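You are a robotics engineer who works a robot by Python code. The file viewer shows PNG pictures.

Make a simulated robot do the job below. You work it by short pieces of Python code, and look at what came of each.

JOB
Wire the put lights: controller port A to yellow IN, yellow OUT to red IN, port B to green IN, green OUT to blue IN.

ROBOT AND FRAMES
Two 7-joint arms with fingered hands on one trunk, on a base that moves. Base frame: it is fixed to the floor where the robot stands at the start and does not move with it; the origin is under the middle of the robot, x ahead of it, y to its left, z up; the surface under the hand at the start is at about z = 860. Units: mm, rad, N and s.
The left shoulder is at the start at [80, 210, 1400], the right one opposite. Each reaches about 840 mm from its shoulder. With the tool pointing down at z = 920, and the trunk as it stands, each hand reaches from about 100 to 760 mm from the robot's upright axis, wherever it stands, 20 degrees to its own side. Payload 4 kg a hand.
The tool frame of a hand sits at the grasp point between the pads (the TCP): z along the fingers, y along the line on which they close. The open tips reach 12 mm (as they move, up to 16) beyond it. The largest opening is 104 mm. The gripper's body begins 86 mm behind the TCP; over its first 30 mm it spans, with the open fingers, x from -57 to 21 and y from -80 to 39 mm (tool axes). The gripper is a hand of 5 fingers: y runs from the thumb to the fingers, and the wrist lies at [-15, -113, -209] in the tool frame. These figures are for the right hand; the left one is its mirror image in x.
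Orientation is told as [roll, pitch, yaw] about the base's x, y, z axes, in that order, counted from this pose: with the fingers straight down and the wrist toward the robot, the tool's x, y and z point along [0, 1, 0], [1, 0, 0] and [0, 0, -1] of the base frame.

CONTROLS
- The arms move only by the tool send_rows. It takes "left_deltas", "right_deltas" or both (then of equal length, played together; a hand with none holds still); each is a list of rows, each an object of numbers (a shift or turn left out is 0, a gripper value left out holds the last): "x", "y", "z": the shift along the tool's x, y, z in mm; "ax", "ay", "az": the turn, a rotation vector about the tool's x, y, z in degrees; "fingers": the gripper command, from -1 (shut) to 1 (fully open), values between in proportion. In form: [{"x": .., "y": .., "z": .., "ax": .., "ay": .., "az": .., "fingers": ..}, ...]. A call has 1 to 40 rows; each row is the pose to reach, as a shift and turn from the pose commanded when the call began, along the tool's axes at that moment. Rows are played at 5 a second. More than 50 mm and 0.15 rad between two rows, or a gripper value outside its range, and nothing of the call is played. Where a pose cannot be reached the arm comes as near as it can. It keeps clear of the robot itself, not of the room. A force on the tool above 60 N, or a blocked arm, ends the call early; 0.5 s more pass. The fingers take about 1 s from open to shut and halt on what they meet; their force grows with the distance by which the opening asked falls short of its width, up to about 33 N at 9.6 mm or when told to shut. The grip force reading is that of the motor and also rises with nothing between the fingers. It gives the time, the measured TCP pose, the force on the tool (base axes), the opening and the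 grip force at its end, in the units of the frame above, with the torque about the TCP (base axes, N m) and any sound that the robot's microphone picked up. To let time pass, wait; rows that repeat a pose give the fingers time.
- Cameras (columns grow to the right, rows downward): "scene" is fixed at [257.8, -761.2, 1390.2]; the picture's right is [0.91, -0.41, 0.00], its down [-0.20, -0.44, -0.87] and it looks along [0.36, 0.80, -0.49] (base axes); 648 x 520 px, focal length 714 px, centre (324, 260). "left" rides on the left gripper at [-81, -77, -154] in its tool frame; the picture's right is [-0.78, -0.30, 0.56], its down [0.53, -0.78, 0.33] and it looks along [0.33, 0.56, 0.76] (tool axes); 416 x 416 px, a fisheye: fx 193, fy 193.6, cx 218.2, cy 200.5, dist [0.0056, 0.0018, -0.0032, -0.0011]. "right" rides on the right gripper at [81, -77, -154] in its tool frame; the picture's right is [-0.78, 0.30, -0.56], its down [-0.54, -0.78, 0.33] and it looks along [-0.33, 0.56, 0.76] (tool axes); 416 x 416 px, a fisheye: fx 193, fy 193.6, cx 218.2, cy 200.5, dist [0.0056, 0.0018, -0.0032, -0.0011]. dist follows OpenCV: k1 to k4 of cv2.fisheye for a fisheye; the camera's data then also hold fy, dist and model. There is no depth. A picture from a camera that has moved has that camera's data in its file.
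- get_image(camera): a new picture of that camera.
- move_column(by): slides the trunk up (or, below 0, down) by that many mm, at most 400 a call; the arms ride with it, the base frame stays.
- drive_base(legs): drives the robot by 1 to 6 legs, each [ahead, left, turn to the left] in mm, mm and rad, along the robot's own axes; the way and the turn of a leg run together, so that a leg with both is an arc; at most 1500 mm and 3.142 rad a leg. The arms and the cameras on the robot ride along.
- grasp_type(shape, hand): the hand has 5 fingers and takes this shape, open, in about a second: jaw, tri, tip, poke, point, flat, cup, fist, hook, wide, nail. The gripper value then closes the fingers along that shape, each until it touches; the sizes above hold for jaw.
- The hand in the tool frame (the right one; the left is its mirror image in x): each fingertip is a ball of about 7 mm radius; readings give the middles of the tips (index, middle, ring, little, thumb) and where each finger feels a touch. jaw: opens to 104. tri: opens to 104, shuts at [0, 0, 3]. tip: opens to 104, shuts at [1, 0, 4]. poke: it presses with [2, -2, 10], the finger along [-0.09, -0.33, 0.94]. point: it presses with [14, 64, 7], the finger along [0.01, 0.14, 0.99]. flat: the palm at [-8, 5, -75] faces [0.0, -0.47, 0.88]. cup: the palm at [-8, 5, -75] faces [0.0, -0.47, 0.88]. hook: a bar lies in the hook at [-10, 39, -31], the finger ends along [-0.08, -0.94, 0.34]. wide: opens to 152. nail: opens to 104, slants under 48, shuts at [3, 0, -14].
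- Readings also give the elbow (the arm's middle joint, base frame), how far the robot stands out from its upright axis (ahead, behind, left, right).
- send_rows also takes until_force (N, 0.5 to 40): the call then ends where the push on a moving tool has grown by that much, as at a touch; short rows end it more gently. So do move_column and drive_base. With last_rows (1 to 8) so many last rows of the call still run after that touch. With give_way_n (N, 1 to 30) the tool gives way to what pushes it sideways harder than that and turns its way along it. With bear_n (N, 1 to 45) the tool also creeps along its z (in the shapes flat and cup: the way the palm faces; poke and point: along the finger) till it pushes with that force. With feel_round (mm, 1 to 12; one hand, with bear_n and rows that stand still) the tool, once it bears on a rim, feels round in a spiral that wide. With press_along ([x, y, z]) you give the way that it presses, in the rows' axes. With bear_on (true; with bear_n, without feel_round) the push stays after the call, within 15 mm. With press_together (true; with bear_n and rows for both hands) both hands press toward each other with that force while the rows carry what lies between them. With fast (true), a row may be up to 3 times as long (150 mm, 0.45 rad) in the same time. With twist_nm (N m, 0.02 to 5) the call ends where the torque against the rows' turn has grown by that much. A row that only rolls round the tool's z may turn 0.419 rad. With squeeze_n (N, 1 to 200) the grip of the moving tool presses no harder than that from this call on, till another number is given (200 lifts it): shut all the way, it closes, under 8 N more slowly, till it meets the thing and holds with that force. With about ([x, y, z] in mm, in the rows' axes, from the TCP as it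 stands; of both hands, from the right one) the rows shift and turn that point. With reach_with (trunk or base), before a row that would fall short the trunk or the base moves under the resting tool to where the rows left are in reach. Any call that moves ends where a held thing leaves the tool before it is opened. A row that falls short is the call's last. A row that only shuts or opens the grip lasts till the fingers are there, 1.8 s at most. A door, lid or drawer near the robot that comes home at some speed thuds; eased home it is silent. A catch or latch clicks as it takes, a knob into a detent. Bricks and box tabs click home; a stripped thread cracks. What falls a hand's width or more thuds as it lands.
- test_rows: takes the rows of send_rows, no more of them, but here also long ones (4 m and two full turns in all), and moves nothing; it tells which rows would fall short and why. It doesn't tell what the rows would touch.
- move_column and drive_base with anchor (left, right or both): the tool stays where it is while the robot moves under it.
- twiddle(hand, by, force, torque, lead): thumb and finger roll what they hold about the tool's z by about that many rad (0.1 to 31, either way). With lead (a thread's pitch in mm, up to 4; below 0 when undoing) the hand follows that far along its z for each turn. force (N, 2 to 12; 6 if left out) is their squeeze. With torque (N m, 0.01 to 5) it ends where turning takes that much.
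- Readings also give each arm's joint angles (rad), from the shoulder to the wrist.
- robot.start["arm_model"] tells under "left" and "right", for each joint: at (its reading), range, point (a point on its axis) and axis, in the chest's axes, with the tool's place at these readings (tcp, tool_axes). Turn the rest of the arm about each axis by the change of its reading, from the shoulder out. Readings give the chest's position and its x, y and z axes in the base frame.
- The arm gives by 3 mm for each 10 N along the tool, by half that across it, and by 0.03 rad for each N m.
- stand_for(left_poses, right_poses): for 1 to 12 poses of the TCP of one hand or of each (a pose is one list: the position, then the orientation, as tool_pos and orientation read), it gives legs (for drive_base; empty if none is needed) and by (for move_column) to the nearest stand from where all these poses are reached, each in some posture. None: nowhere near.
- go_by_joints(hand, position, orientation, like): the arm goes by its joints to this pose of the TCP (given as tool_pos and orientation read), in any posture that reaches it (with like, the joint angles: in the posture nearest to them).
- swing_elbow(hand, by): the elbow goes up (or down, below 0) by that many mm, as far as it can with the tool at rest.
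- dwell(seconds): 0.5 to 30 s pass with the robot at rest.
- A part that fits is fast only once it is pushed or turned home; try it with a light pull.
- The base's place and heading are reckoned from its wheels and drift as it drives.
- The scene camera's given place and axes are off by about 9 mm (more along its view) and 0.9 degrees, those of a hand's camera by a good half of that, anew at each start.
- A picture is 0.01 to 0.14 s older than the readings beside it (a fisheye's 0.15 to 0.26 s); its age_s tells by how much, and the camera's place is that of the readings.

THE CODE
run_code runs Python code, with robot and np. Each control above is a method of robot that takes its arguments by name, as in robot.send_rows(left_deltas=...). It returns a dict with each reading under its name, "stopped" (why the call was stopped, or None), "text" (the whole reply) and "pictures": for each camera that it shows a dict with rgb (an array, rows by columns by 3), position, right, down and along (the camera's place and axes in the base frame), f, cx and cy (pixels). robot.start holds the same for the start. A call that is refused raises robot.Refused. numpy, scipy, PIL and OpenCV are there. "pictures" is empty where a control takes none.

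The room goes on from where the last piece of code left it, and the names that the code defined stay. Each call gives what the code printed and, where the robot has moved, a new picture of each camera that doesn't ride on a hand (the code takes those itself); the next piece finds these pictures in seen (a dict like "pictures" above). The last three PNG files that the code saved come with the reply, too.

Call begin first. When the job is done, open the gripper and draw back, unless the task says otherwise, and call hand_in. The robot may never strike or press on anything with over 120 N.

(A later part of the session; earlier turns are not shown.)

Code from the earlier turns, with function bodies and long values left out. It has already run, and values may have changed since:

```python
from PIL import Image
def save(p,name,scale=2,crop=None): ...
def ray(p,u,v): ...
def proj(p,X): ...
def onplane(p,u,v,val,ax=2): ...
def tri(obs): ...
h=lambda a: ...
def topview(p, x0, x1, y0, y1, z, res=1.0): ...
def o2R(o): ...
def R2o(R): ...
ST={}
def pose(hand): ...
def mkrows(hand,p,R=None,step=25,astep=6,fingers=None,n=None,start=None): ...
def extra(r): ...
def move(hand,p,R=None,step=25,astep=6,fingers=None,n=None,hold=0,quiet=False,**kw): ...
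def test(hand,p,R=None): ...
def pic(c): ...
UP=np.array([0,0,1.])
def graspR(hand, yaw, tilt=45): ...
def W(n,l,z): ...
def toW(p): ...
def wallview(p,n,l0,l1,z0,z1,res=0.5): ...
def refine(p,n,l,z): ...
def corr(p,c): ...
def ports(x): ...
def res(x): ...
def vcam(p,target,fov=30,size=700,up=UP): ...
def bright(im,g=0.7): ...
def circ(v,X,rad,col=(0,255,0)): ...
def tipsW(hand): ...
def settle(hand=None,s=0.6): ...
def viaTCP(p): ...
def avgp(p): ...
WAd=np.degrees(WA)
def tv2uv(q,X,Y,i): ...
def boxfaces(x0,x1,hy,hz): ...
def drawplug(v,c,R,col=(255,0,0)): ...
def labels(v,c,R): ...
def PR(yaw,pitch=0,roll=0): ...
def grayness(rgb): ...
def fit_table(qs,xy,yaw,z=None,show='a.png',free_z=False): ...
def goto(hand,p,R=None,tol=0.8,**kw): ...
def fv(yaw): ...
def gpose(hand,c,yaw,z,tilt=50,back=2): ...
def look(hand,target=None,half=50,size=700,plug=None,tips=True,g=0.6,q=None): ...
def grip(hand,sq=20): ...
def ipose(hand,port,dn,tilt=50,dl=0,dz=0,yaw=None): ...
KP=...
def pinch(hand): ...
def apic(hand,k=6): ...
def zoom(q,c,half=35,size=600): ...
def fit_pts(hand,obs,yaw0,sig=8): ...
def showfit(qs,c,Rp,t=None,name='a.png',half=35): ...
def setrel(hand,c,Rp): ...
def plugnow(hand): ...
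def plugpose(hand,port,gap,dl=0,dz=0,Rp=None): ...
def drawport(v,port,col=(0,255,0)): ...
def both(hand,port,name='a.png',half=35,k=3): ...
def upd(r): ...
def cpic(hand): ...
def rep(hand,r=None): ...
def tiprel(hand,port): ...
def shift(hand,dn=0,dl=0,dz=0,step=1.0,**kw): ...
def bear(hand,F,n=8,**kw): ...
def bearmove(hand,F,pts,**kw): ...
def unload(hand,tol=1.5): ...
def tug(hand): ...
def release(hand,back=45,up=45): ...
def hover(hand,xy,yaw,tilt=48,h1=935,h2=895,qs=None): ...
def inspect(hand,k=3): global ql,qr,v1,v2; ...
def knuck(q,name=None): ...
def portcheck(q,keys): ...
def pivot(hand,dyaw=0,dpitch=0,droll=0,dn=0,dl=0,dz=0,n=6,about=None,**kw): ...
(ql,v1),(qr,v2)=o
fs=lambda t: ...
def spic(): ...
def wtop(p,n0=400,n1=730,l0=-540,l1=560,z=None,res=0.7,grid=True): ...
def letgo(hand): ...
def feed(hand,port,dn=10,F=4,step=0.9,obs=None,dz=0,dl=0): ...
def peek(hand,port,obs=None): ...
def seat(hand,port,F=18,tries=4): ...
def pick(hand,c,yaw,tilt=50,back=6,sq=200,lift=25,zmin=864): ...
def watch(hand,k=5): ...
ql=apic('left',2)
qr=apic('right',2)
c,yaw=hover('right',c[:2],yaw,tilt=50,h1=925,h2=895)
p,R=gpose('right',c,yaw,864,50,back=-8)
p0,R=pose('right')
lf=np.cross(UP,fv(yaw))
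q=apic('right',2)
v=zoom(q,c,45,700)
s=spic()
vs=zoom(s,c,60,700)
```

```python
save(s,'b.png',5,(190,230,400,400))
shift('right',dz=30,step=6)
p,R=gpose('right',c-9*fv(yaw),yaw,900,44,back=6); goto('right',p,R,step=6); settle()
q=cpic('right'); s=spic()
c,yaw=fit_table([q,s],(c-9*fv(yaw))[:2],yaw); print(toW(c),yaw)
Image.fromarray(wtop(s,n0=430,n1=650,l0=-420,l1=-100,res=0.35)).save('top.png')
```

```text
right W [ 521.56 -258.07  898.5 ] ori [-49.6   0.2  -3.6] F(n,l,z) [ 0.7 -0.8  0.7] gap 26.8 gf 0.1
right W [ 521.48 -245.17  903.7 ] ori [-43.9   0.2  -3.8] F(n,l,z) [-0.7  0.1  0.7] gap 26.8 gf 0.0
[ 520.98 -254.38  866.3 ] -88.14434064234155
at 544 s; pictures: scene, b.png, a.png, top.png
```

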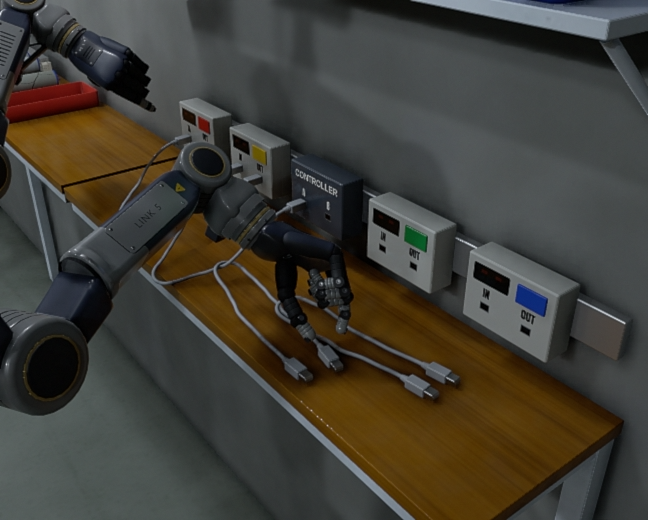

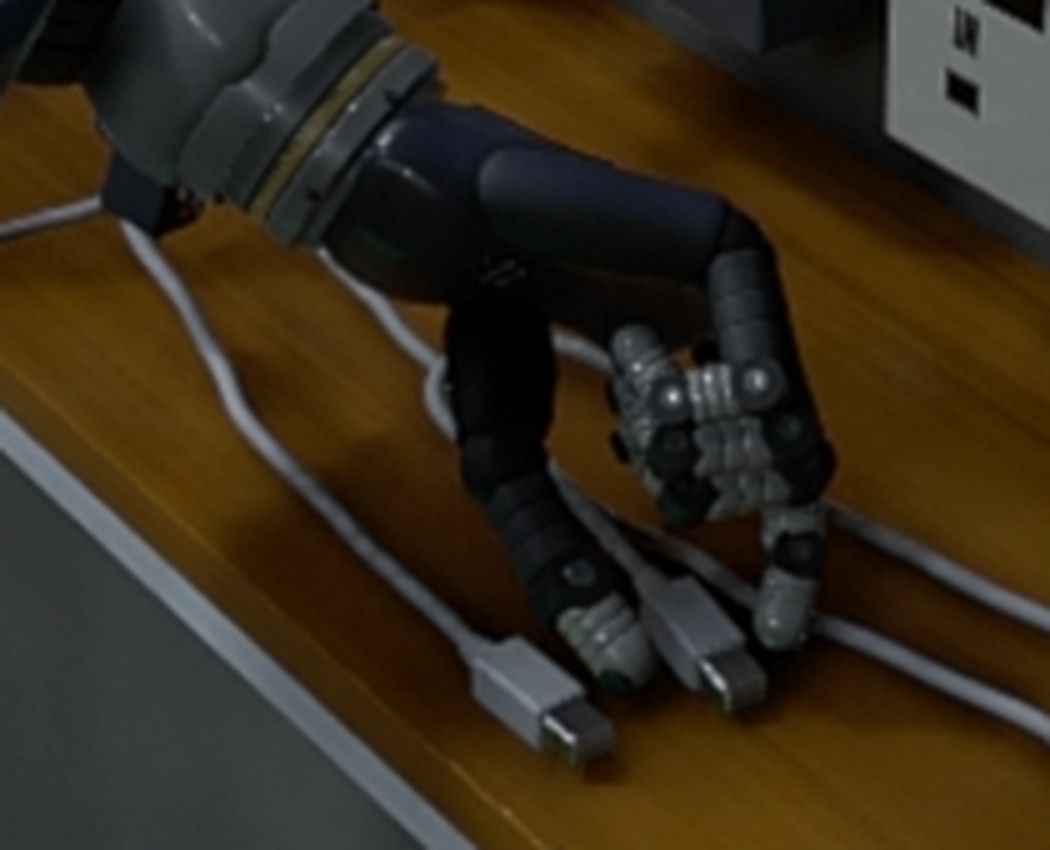

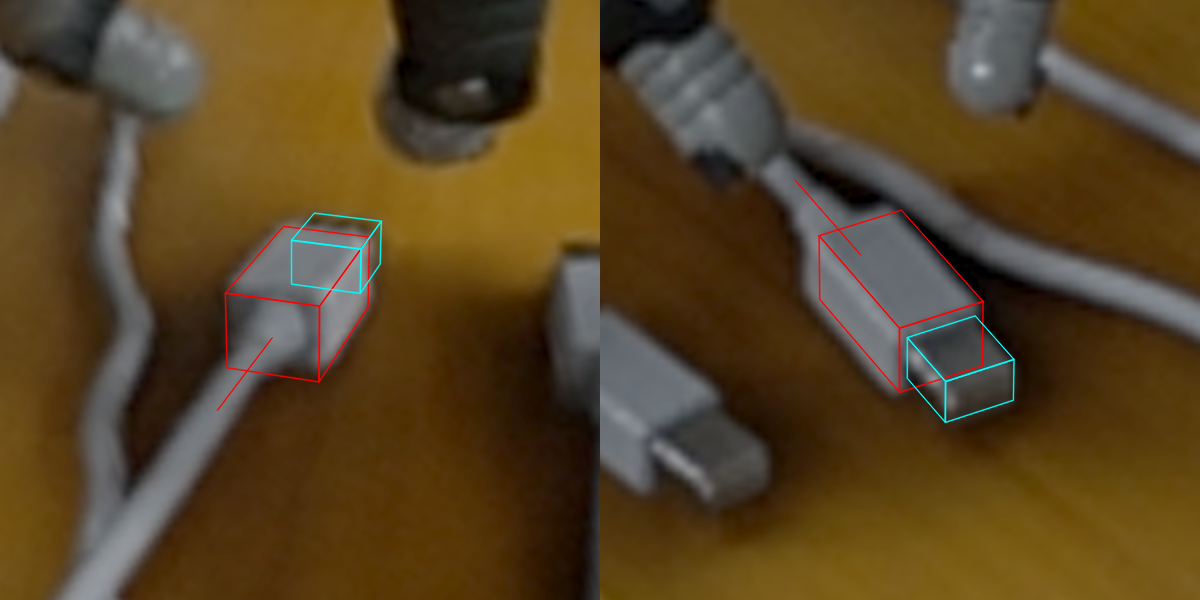

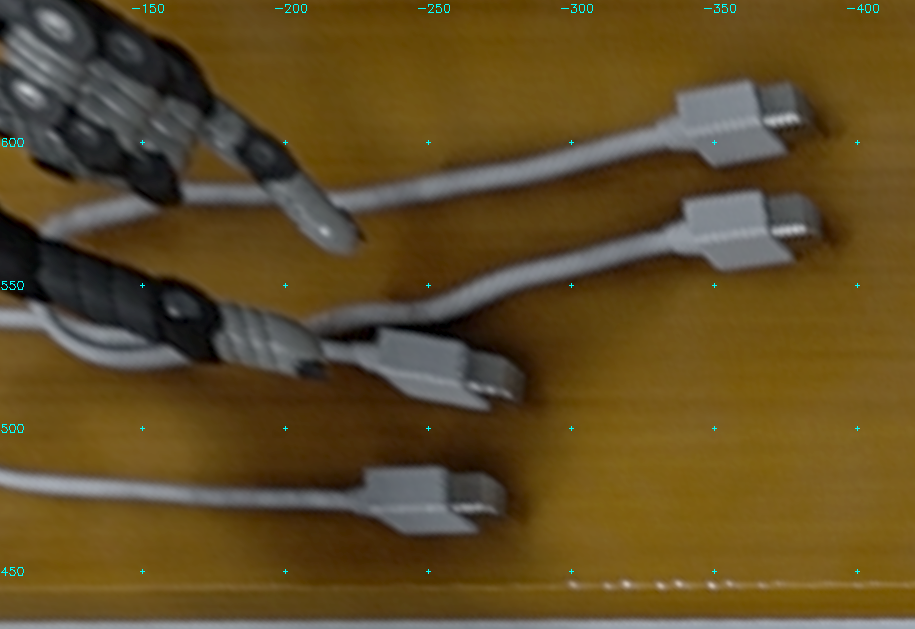

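```python
p,R=gpose('right',c,yaw,882,44,back=-5); goto('right',p,R,fingers=-0.57,step=6)
p,R=gpose('right',c,yaw,868.5,44,back=-5); move('right',p,R,step=2.5,hold=1)
p0,R=pose('right'); lf=np.cross(UP,fv(yaw))
move('right',p0+lf*1.5,fingers=-0.46,n=2,hold=1,quiet=True)
move('right',p0+lf*1.5-10*fv(yaw),step=2.5,hold=1); settle(s=0.5)
q=apic('right',2); print('pinch in plug',PR(yaw).T@(pinch('right')-c),ST.get('right_touch'),ST['right_mean force']); v=zoom(q,c,45,700); drawplug(v,c,PR(yaw))
s=spic(); vs=zoom(s,c,60,700); drawplug(vs,c,PR(yaw))
Image.fromarray(np.hstack([v['rgb'],vs['rgb']])).save('a.png')
```

```text
right W [ 520.2  -259.62  884.1 ] ori [-43.9   0.3   1.5] F(n,l,z) [0.4 0.1 0. ] gap 23.8 gf 0.0
right W [ 521.01 -256.83  870.8 ] ori [-43.8  -0.5   2. ] F(n,l,z) [ 0.3 -0.4 -0.8] gap 23.9 gf 0.1
right W [ 524.6  -247.78  871.  ] ori [-43.9  -0.3   1.9] F(n,l,z) [-0.9 -1.1  1.9] gap 30.3 gf 0.0
  > right_touch: [-, -, -, -, [3.0, -26.4, 11.9]]
pinch in plug [-4.68  0.74  2.86] [None, None, None, None, [2.6, -25.6, 12.7]] [-0.38, -0.49, 1.71]
at 551 s; pictures: scene, a.png
```

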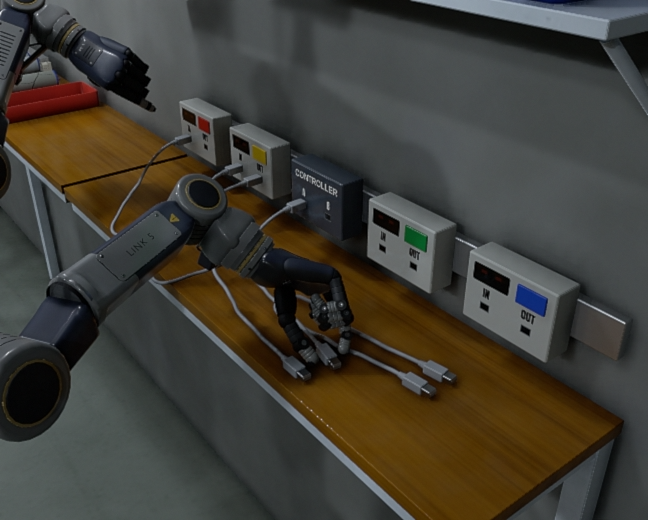

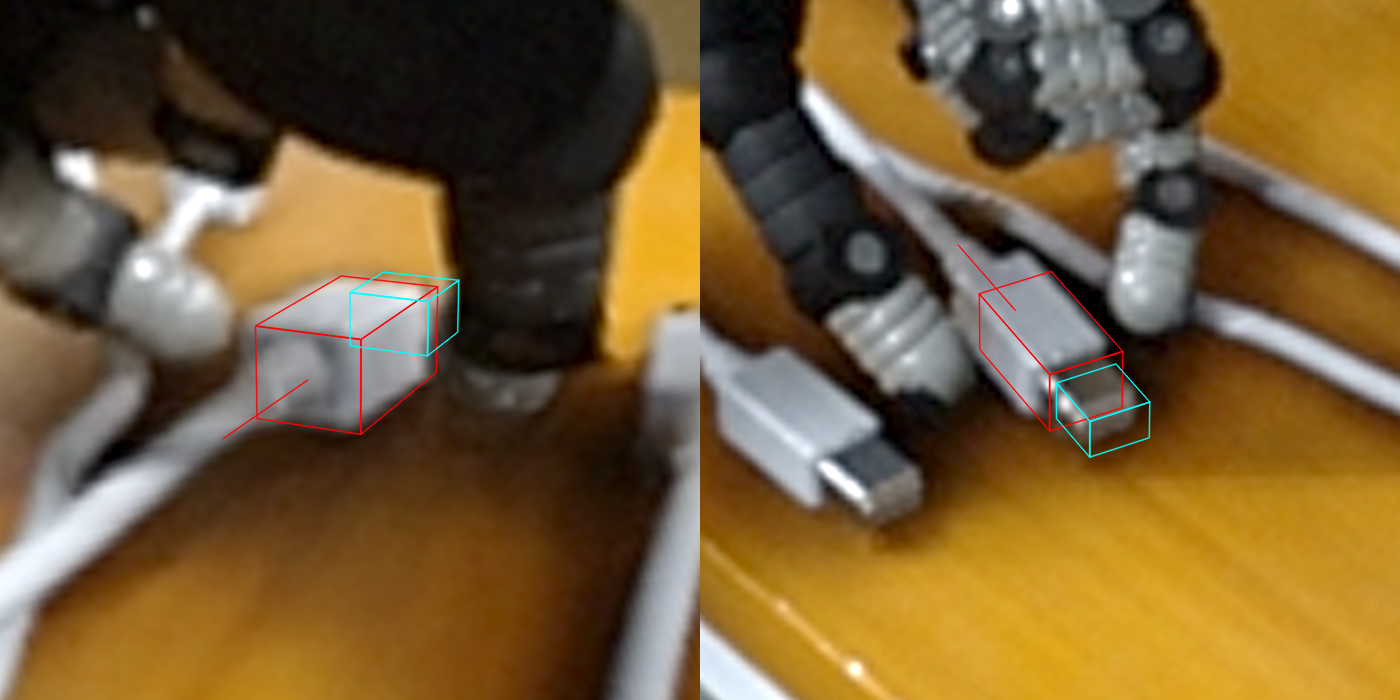

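```python
p0,R=pose('right')
move('right',p0-lf*1.0+[0,0,0.8],fingers=-0.58,n=2,hold=1,quiet=True)
move('right',p0-lf*1.0-5*fv(yaw)+[0,0,0.8],step=2,hold=1,quiet=True)
move('right',p0-lf*1.0-5*fv(yaw)+[0,0,-0.5],n=1,hold=1); settle(s=0.5)
q=apic('right',2); s=spic()
c2=c-4*fv(yaw); print('pinch in plug',PR(yaw).T@(pinch('right')-c2),ST.get('right_touch'),ST['right_mean force']); v=zoom(q,c2,45,700); drawplug(v,c2,PR(yaw))
vs=zoom(s,c2,60,700); drawplug(vs,c2,PR(yaw)); 
for tt in tipsW('right'): circ(vs,tt,7)
Image.fromarray(np.hstack([v['rgb'],vs['rgb']])).save('a.png')
```

```text
right W [ 522.17 -242.45  870.9 ] ori [-43.8  -0.4   1.9] F(n,l,z) [-0.7 -0.7  2.1] gap 23.5 gf 0.0
  > right_touch: [-, -, -, -, [3.4, -20.9, 11.7]]
pinch in plug [-5.89  0.58  3.05] [None, None, None, None, [3.0, -22.1, 12.3]] [0.28, -0.48, 1.89]
at 554 s; pictures: scene, a.png
```

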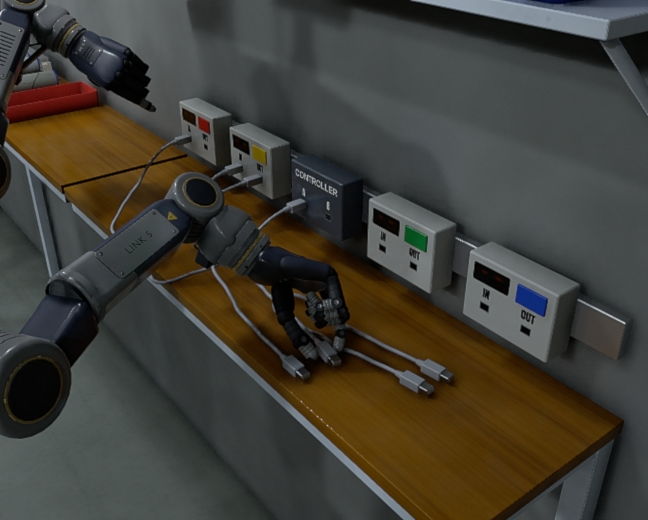

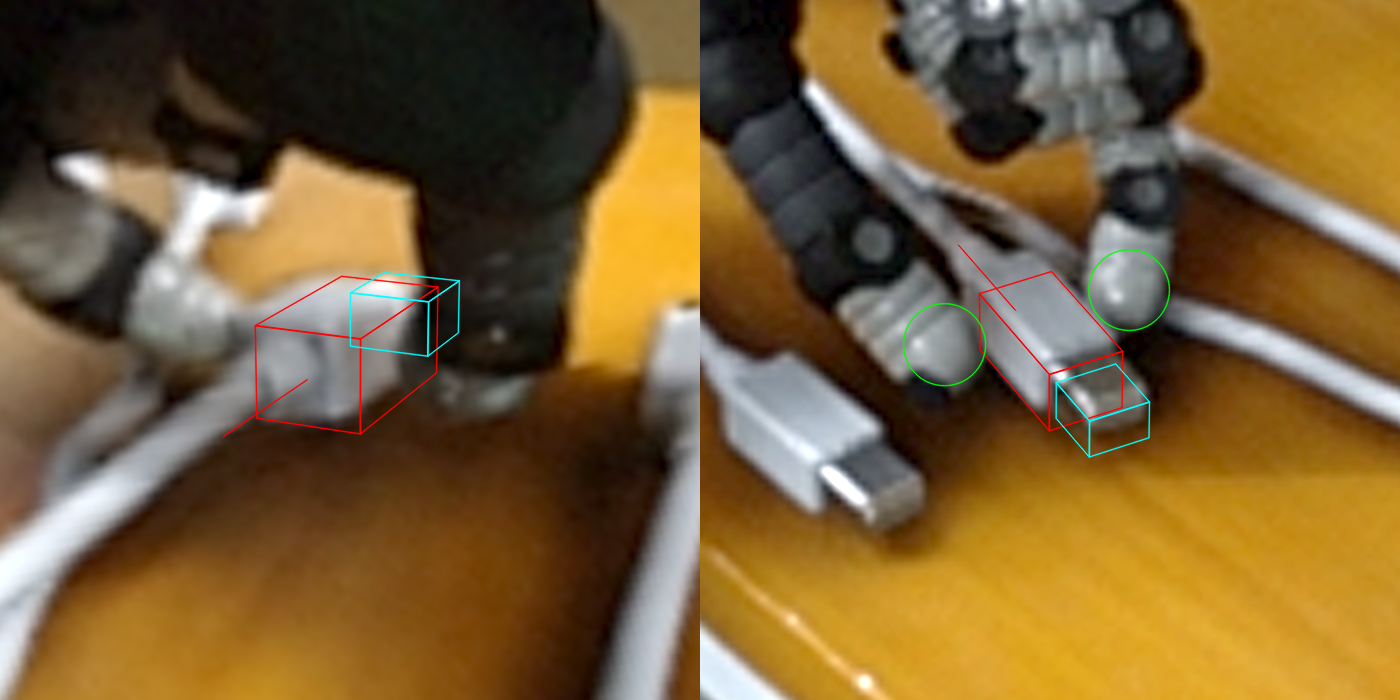

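```python
grip('right',200)
shift('right',dz=30,step=8)
r=upd(robot.send_rows(right_deltas=[{'fingers':-1}]*2,squeeze_n=16)); watch('right',2)
q=apic('right',2); s=spic(); v=zoom(q,pinch('right'),35,700); vs=zoom(s,pinch('right'),70,700)
Image.fromarray(np.hstack([v['rgb'],vs['rgb']])).save('a.png')
```

```text
right W [ 523.54 -241.32  870.7 ] ori [-43.8  -0.5   2.1] F(n,l,z) [0.3 0.3 3. ] gap 7.2 gf 5.8
right W [ 522.86 -241.17  870.7 ] ori [-43.8  -0.5   2. ] F(n,l,z) [-0.5  1.1  2.4] gap 5.3 gf 32.9
  > right_touch: [[0.1, 10.2, 5.1], -, -, -, [-0.2, -4.5, 3.7]]
[[0.8, 13.9, 5.2], [-8.0, -2.1, -57.5], [-25.0, -4.8, -64.7], [-36.6, -5.9, -70.3], [-0.9, -9.7, 3.2]]
right W [ 522.18 -241.94  899.9 ] ori [-43.8  -0.5   2. ] F(n,l,z) [ 1.   0.2 -0.4] gap 5.1 gf 14.8
  > right_touch: [[1.3, 11.4, 4.6], -, -, -, [0.9, -4.2, 3.0]]
559.2 [0.5, 15.2, 4.7] [-0.4, -10.9, 3.1] [1.2, 9.9, 4.4] [-0.2, -4.8, 4.3] 7.1 4.7
559.7 [0.5, 15.2, 4.7] [-0.4, -10.9, 3.1] [1.5, 10.3, 4.9] [0.2, -4.9, 3.6] 7.0 4.7
at 560 s; pictures: scene, a.png
```

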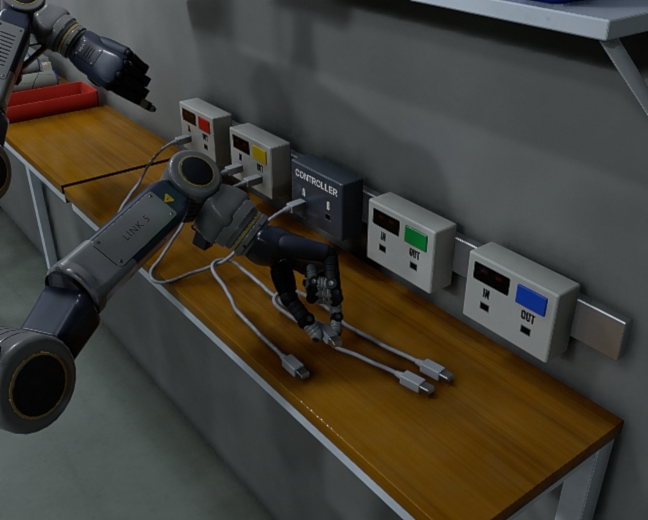

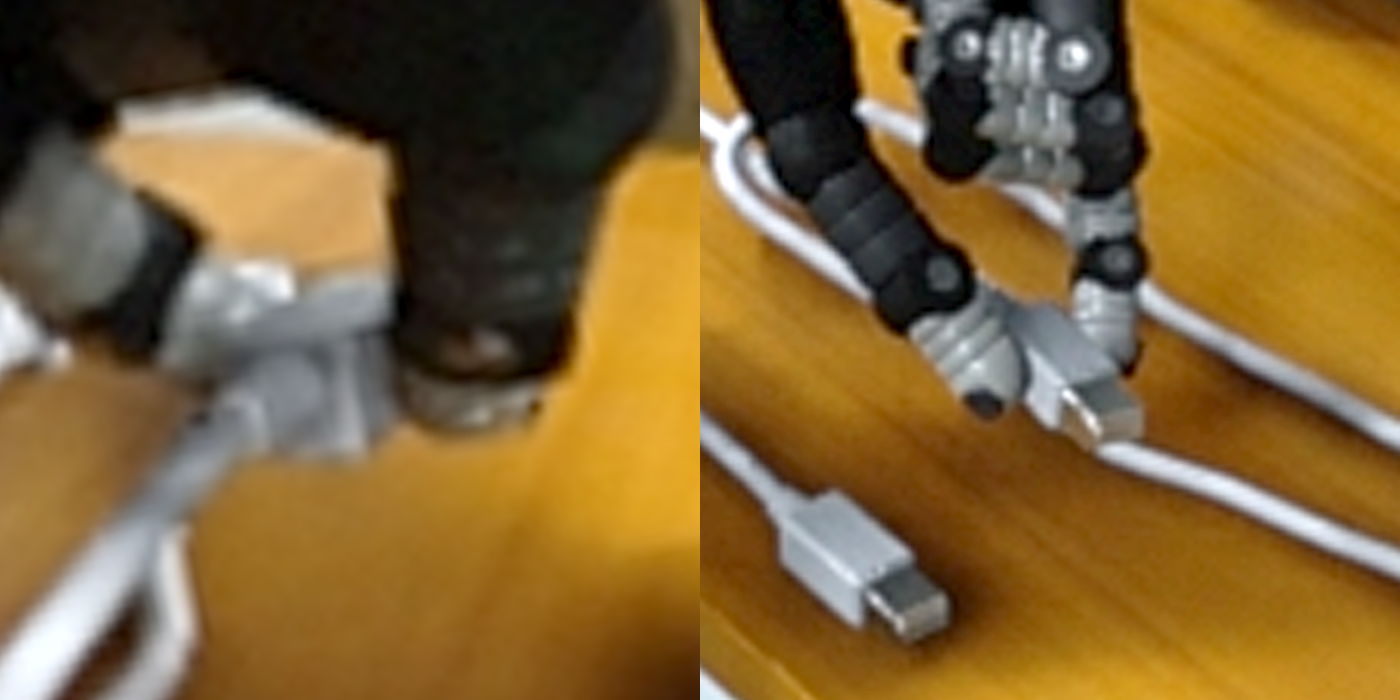

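```python
r=upd(robot.send_rows(right_deltas=[{'fingers':-1}],squeeze_n=200))
move('right',W(570,-235,935),graspR('right',-45,44),step=8,astep=3)
s1=spic()
p,R=ipose('right','gIN',58,tilt=42,dz=0); goto('right',p,R,step=8,astep=3)
goto('left',W(600,100,1030),graspR('left',WAd-12,45),tol=3,fingers=-0.7)
goto('left',W(612,-65,1005),graspR('left',WAd-12,45),tol=3); settle()
save(s1,'s1.png',3,(150,180,500,420))
def inspect(hand,k=3):
    global v1,v2,ql,qr,qo,qw
    other='left' if hand=='right' else 'right'
    qo=apic(hand,k);qw=apic(other,k); pc=pinch(hand); ql,qr=qo,qw
    v1=zoom(qo,pc,35,800);v2=zoom(qw,pc,35,800)
    Image.fromarray(np.hstack([v1['rgb'],v2['rgb']])).save('a.png'); rep(hand); print(ST[hand+'_fingertips'][0],ST[hand+'_fingertips'][4])
inspect('right'); save(cpic('left'),'cam.png',2)
```

```text
right W [ 571.3 -236.7  936.5] ori [-43.8  -0.1  44.8] F(n,l,z) [-0.5  0.8  0.8] gap 4.4 gf 15.0
  > right_touch: [[0.7, 11.1, 5.1], -, -, -, [1.2, -3.1, 3.5]]
right W [ 599.06 -190.11  947.1 ] ori [-41.6  -0.1 101.8] F(n,l,z) [-0.5 -0.4 -0.1] gap 5.5 gf 15.2
left W [ 600.7   101.11 1030.  ] ori [ 45.   -0.2 -90. ] F(n,l,z) [-0.3  0.2  0.1] gap 14.0 gf 0.0
left W [ 610.02  -64.59 1005.8 ] ori [ 45.1  -0.3 -89.5] F(n,l,z) [0.5 0.5 0.4] gap 14.0 gf 0.0
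right W [ 599.7  -189.82  946.9 ] ori [-41.6  -0.2 101.9] F(n,l,z) [-0.4  0.3 -0.7] gap 6.1 gf 14.9
[0.6, 14.8, 4.6] [-0.7, -8.8, 3.7]
at 578 s; pictures: scene, s1.png, a.png, cam.png
```

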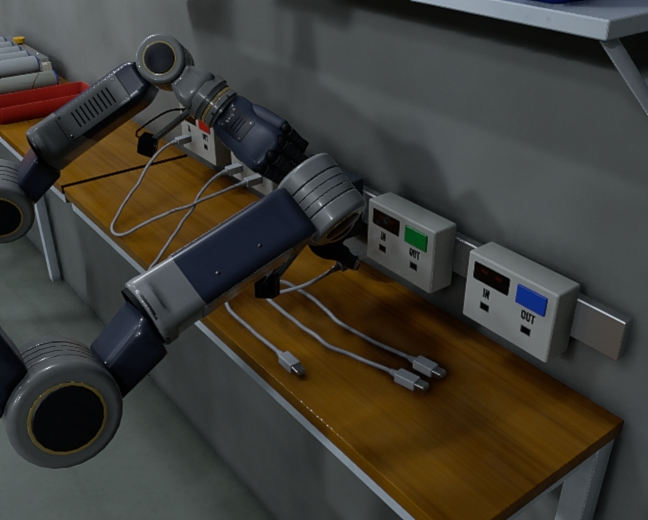

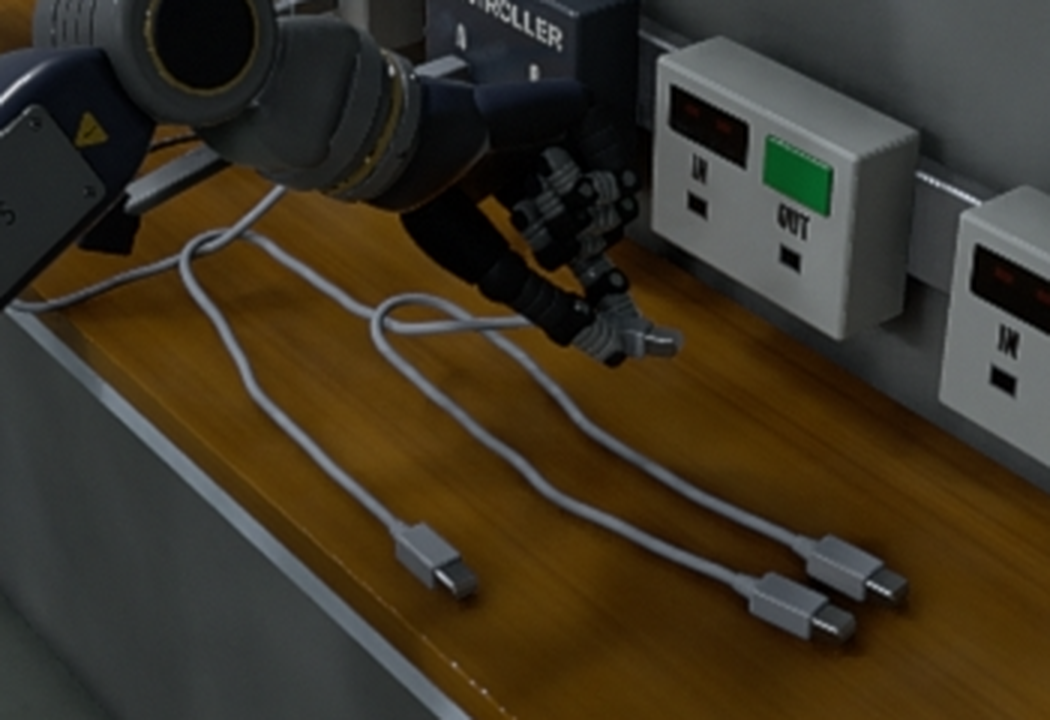

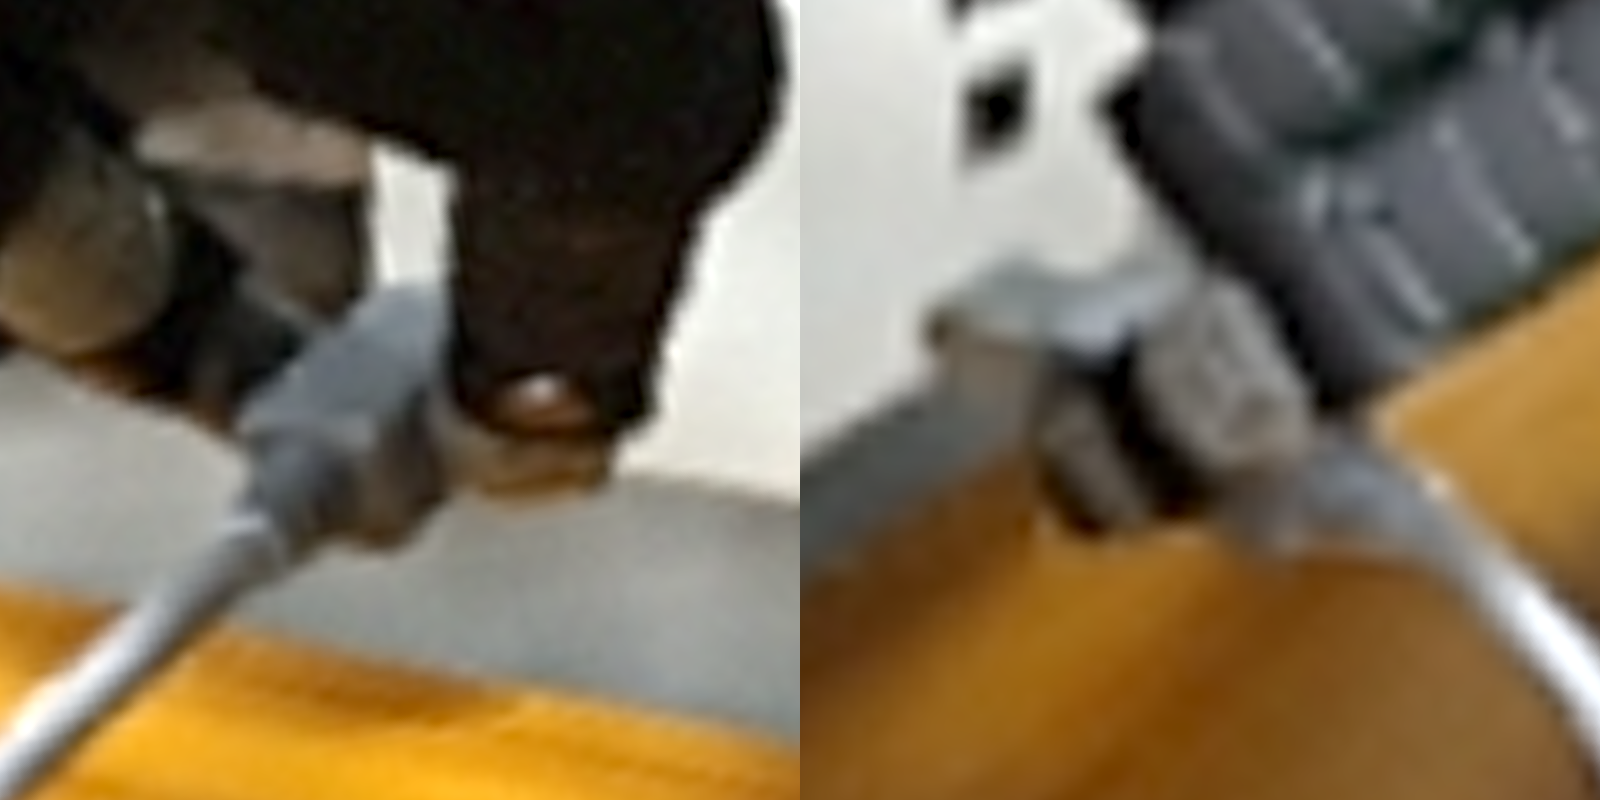

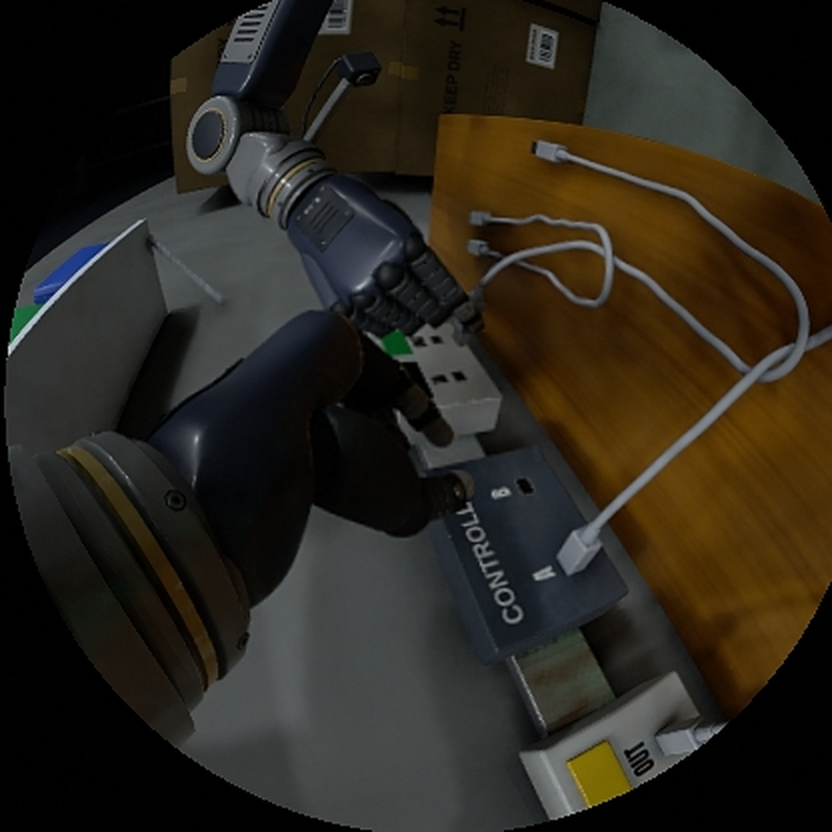

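```python
c,Rp,t=fit_pts('right',[(v1,'rtl',(232,425)),(v1,'rtr',(375,425)),(v1,'rbr',(382,553)),(v1,'boot',(243,545)),(v1,'ftl',(383,290)),(v2,'ttl',(126,320)),(v2,'tbl',(133,395)),(v2,'ttr',(205,256)),(v2,'rbl',(480,562)),(v2,'boot',(635,510))],WAd)
showfit([qo,qw],c,Rp,t); setrel('right',c,Rp); print(tiprel('right','gIN'))
portcheck(qw,['gIN','gOUT','B']); portcheck(qo,['bIN','bOUT'])
```

```text
c [ 601.3  -186.45  942.44] ypr [ 9.16  7.59 -6.53] pinch in plug [ 1.39 -0.45  1.18] shifts [-0.26  0.2  -0.12  0.33  0.81  0.19] cost 6.330918146622496
res [ -4. -10.  -2.  -0.  16.   4.   7.  -4.  -6.   8.   8.  -3.   0.  -9.   2.  11.  -0.   2.  -6.  -0.]
[-35.53  -0.33   2.3 ]
gIN seen - model: dl 1.1 dz -0.1
gOUT seen - model: dl 1.1 dz -0.0
B seen - model: dl 1.3 dz 0.0
bIN seen - model: dl 0.2 dz -0.5
code7:28: RuntimeWarning: invalid value encountered in scalar divide
  l=l+12-0.25*(w*xx).sum()/w.sum(); z=z+8-0.25*(w*yy).sum()/w.sum()
Traceback (most recent call last):
  File "code101", line 4, in <module>
    portcheck(qw,['gIN','gOUT','B']); portcheck(qo,['bIN','bOUT'])
                                      ~~~~~~~~~^^^^^^^^^^^^^^^^^^^
  File "code36", line 6, in portcheck
    w=toW(PORT[k]); l,z=refine(q,w[0],w[1],w[2]); print(k,'seen - model: dl %.1f dz %.1f'%(l-w[1],z-w[2]))
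                        ~~~~~~^^^^^^^^^^^^^^^^^^
  File "code7", line 20, in refine
    im=wallview(p,n,l-12,l+12,z-8,z+8,0.25).astype(float).mean(2)
       ~~~~~~~~^^^^^^^^^^^^^^^^^^^^^^^^^^^^
  File "code6", line 16, in wallview
    zs=np.arange(z1,z0,-res); ls=np.arange(l1,l0,-res)
ValueError: arange: cannot compute length
at 578 s; pictures: a.png
```

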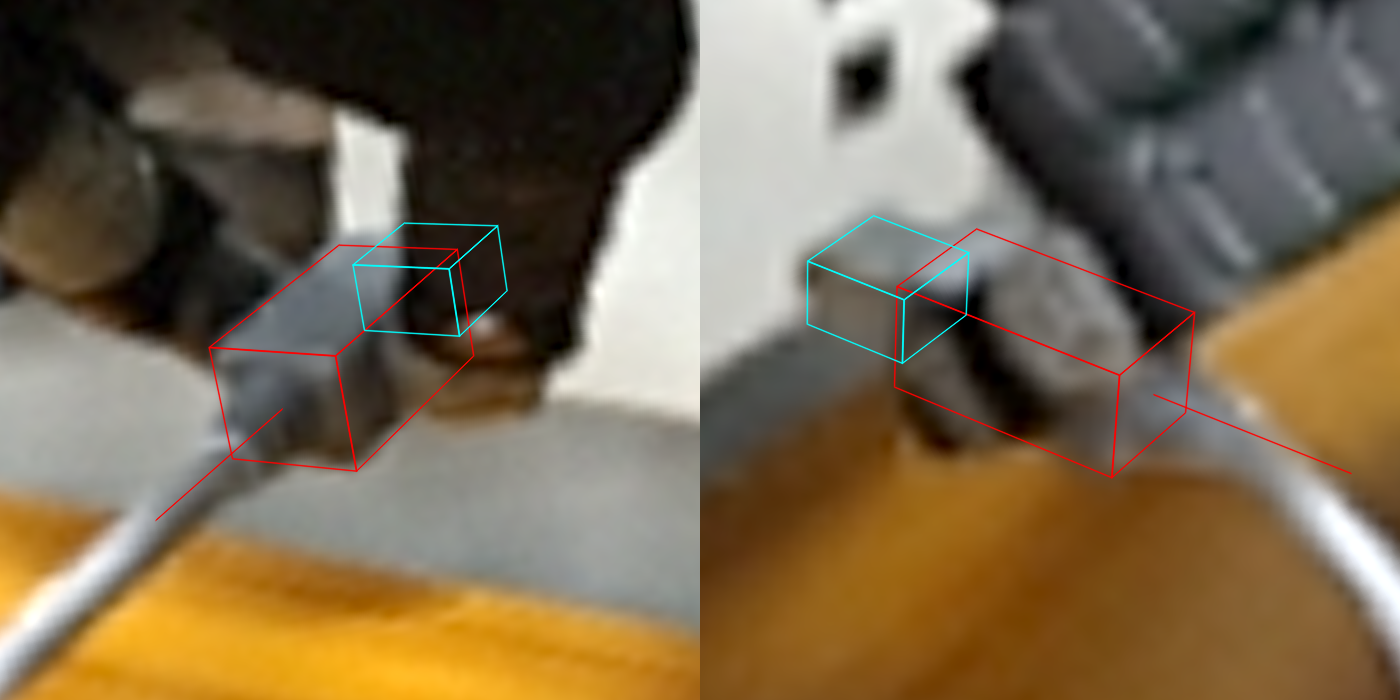

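```python
import inspect as _ins
p,R=plugpose('right','gIN',10,dz=-0.7)
print(toW(p), toW(R[:,2]))
goto('right',p,R,step=4,astep=2)
watch('right',3)
inspect('right')
```

```text
[ 625.76 -191.38  946.93] [ 0.56  0.13 -0.82]
right W [ 626.38 -191.51  946.8 ] ori [-34.6  -6.7 105.1] F(n,l,z) [ 0.2  1.  -0.4] gap 5.6 gf 15.2
582.7 [3.2, 14.6, 4.4] [1.5, -9.3, 3.0] [3.4, 10.9, 4.6] [2.1, -4.9, 3.7] 14.8 5.6
583.2 [3.2, 14.6, 4.4] [3.4, -9.1, 2.3] [3.0, 10.8, 4.5] [1.1, -3.5, 4.2] 15.3 5.6
583.7 [3.2, 14.6, 4.4] [3.4, -9.1, 2.3] [3.2, 11.0, 5.0] [3.5, -3.5, 3.6] 15.2 5.6
right W [ 627.17 -191.19  946.81] ori [-34.7  -6.8 105.1] F(n,l,z) [-0.4 -0.6 -0.5] gap 5.6 gf 15.2
[3.2, 14.6, 4.4] [3.4, -9.1, 2.3]
at 584 s; pictures: scene, a.png
```

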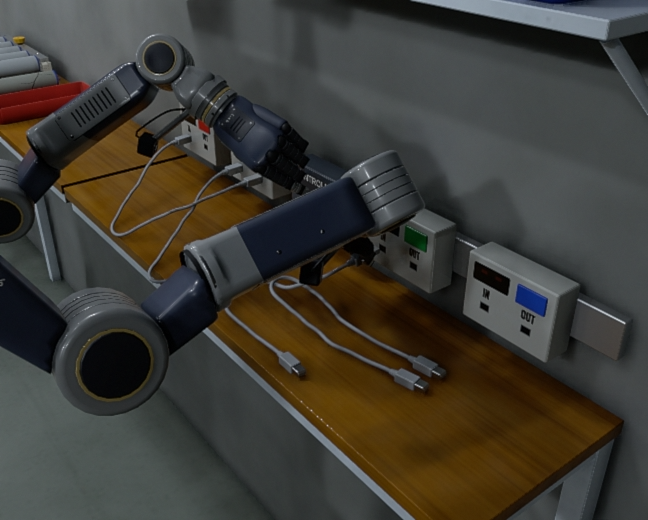

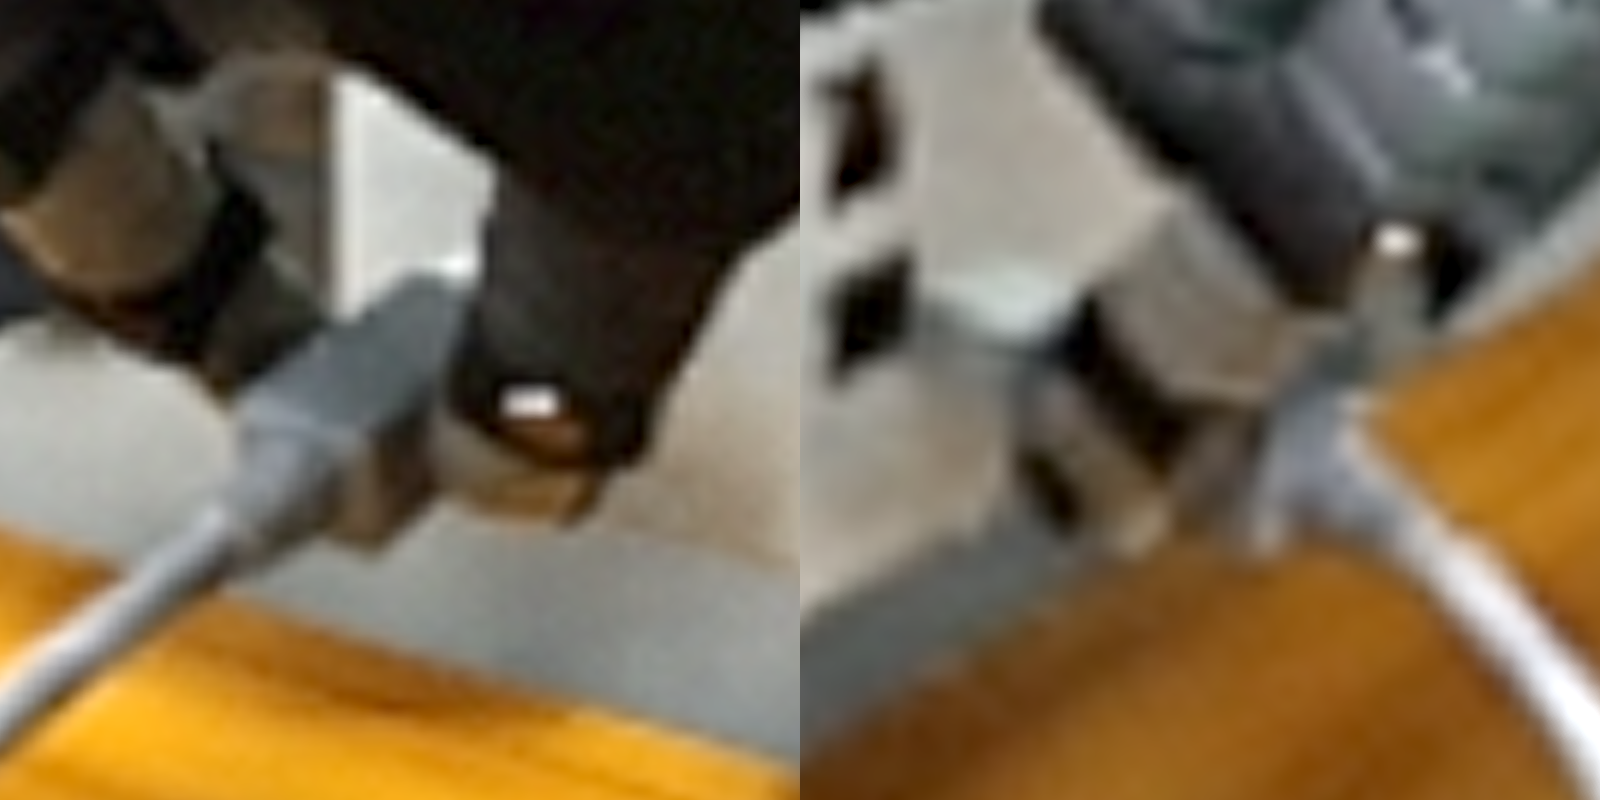

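```python
r=upd(robot.send_rows(right_deltas=[{'fingers':-1}]*3,squeeze_n=22)); rep('right')
watch('right',3)
o=both('right','gIN')
```

```text
right W [ 626.76 -191.18  947.  ] ori [-34.6  -6.7 105.1] F(n,l,z) [ 0.2  0.9 -1. ] gap 4.7 gf 9.5
587.5 [0.0, 14.6, 4.8] [1.5, -8.8, 3.6] [0.7, 11.1, 4.9] [0.8, -3.7, 3.7] 10.6 4.6
588.0 [0.0, 14.6, 4.8] [0.6, -9.1, 3.6] [0.2, 11.0, 5.4] [-0.8, -3.8, 3.2] 10.0 4.8
588.6 [0.0, 14.6, 4.8] [0.3, -8.6, 2.5] [0.1, 11.3, 4.7] [0.0, -3.7, 4.1] 10.0 4.8
tip rel port (n,l,z) [-8.98  0.22 -0.52]
at 589 s; pictures: scene, a.png
```

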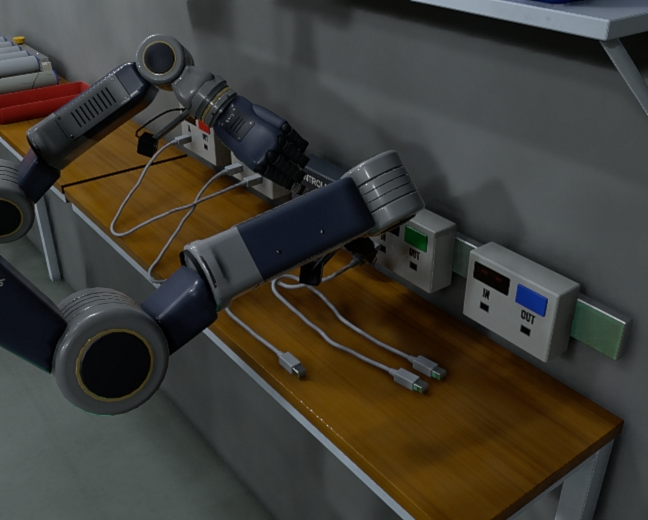

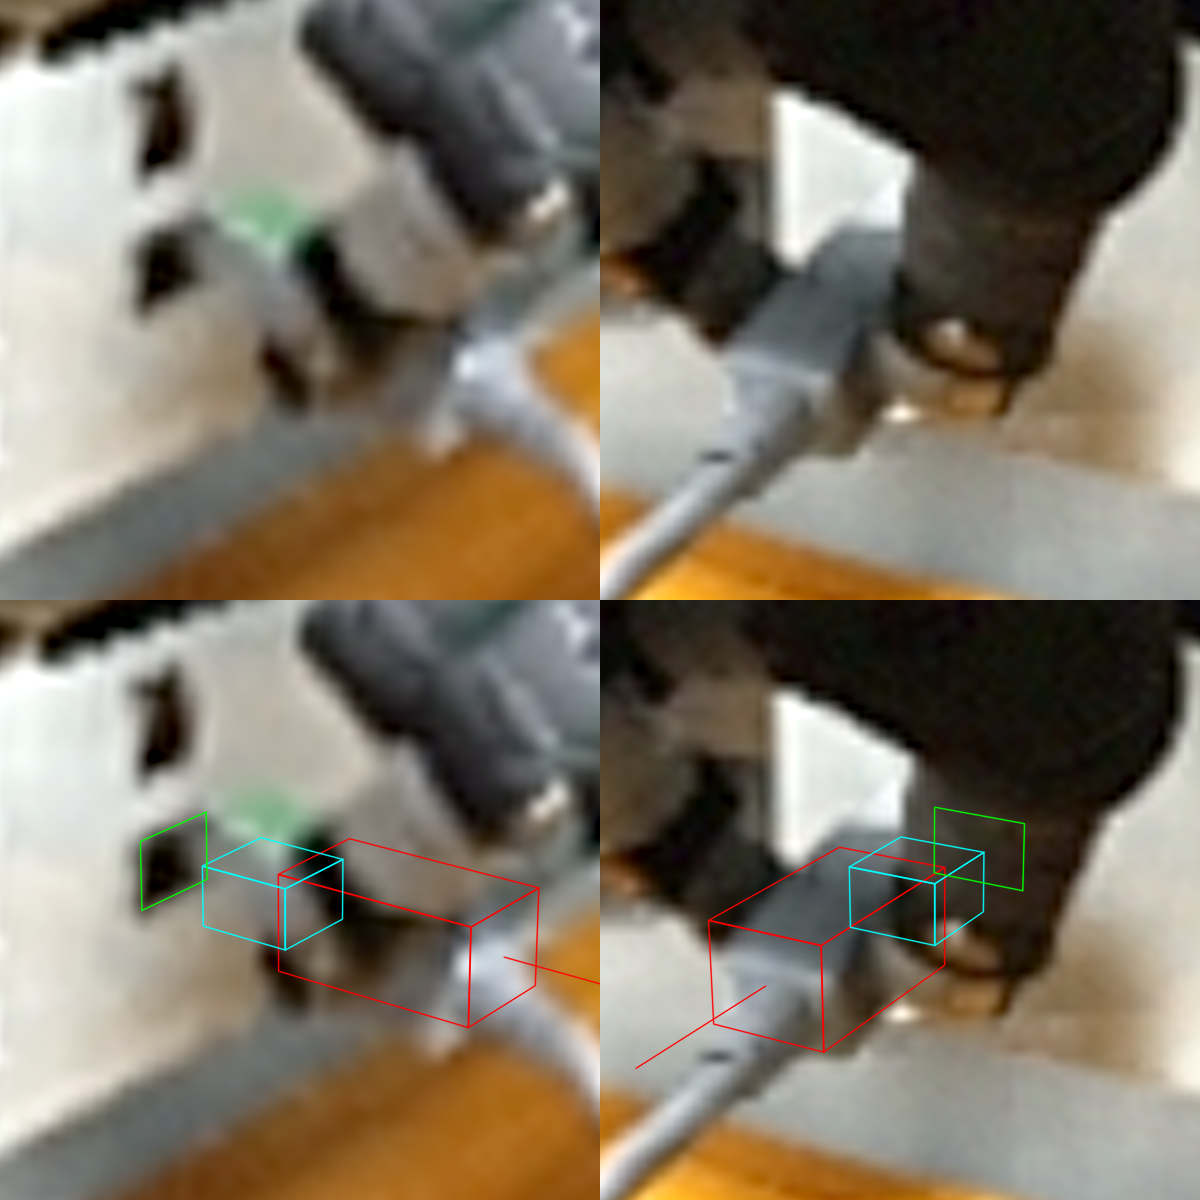

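```python
inspect('right'); print(KP)
```

```text
right W [ 627.12 -191.18  946.75] ori [-34.6  -6.8 105.1] F(n,l,z) [-0.4 -0.2  0.4] gap 4.4 gf 10.1
[0.0, 14.6, 4.8] [-1.5, -10.2, 2.9]
{'rtl': (-13, 7, 6), 'rtr': (-13, -7, 6), 'rbl': (-13, 7, -6), 'rbr': (-13, -7, -6), 'ftl': (13, 7, 6), 'ftr': (13, -7, 6), 'fbl': (13, 7, -6), 'fbr': (13, -7, -6), 'boot': (-23, 0, 0), 'ttl': (25, 5.5, 3.6), 'ttr': (25, -5.5, 3.6), 'tbl': (25, 5.5, -3.6), 'tbr': (25, -5.5, -3.6)}
at 589 s; pictures: a.png
```

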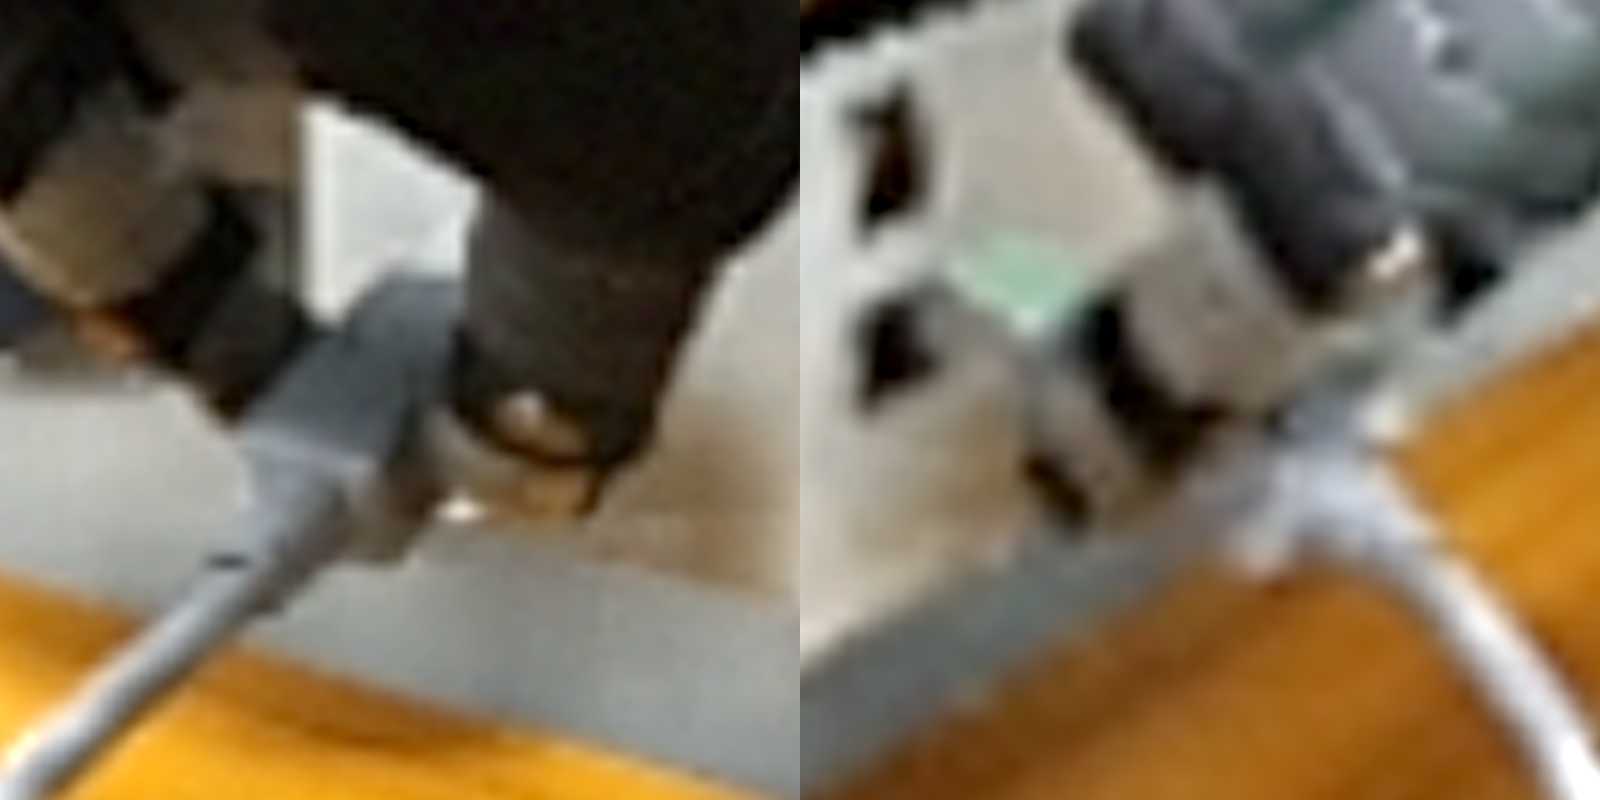

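```python
obs=[(v1,'rtl',(240,432)),(v1,'rtr',(372,462)),(v1,'rbr',(378,570)),(v1,'ftl',(380,280)),(v1,'boot',(232,585)),
     (v2,'ttl',(140,272)),(v2,'ttr',(215,232)),(v2,'tbl',(140,345)),(v2,'rbl',(455,568)),(v2,'rtl',(480,450)),(v2,'rtr',(575,415)),(v2,'boot',(615,545))]
c,Rp,t=fit_pts('right',obs,WAd); showfit([qo,qw],c,Rp,t)
```

```text
c [ 629.21 -188.04  942.74] ypr [11.73 15.57 -0.7 ] pinch in plug [ 0.98 -0.5   1.33] shifts [-0.28  0.3  -0.14  0.4   0.51  0.31] cost 8.430166474634767
res [-14.  -0.  -7.   4.  10.   9.   6.  -9.   8.  -7.   4.   2.   5.   7. -10.  -3.  -1.   3.   6.   5.   0. -14.  -5.  -5.]
at 589 s; pictures: a.png
```

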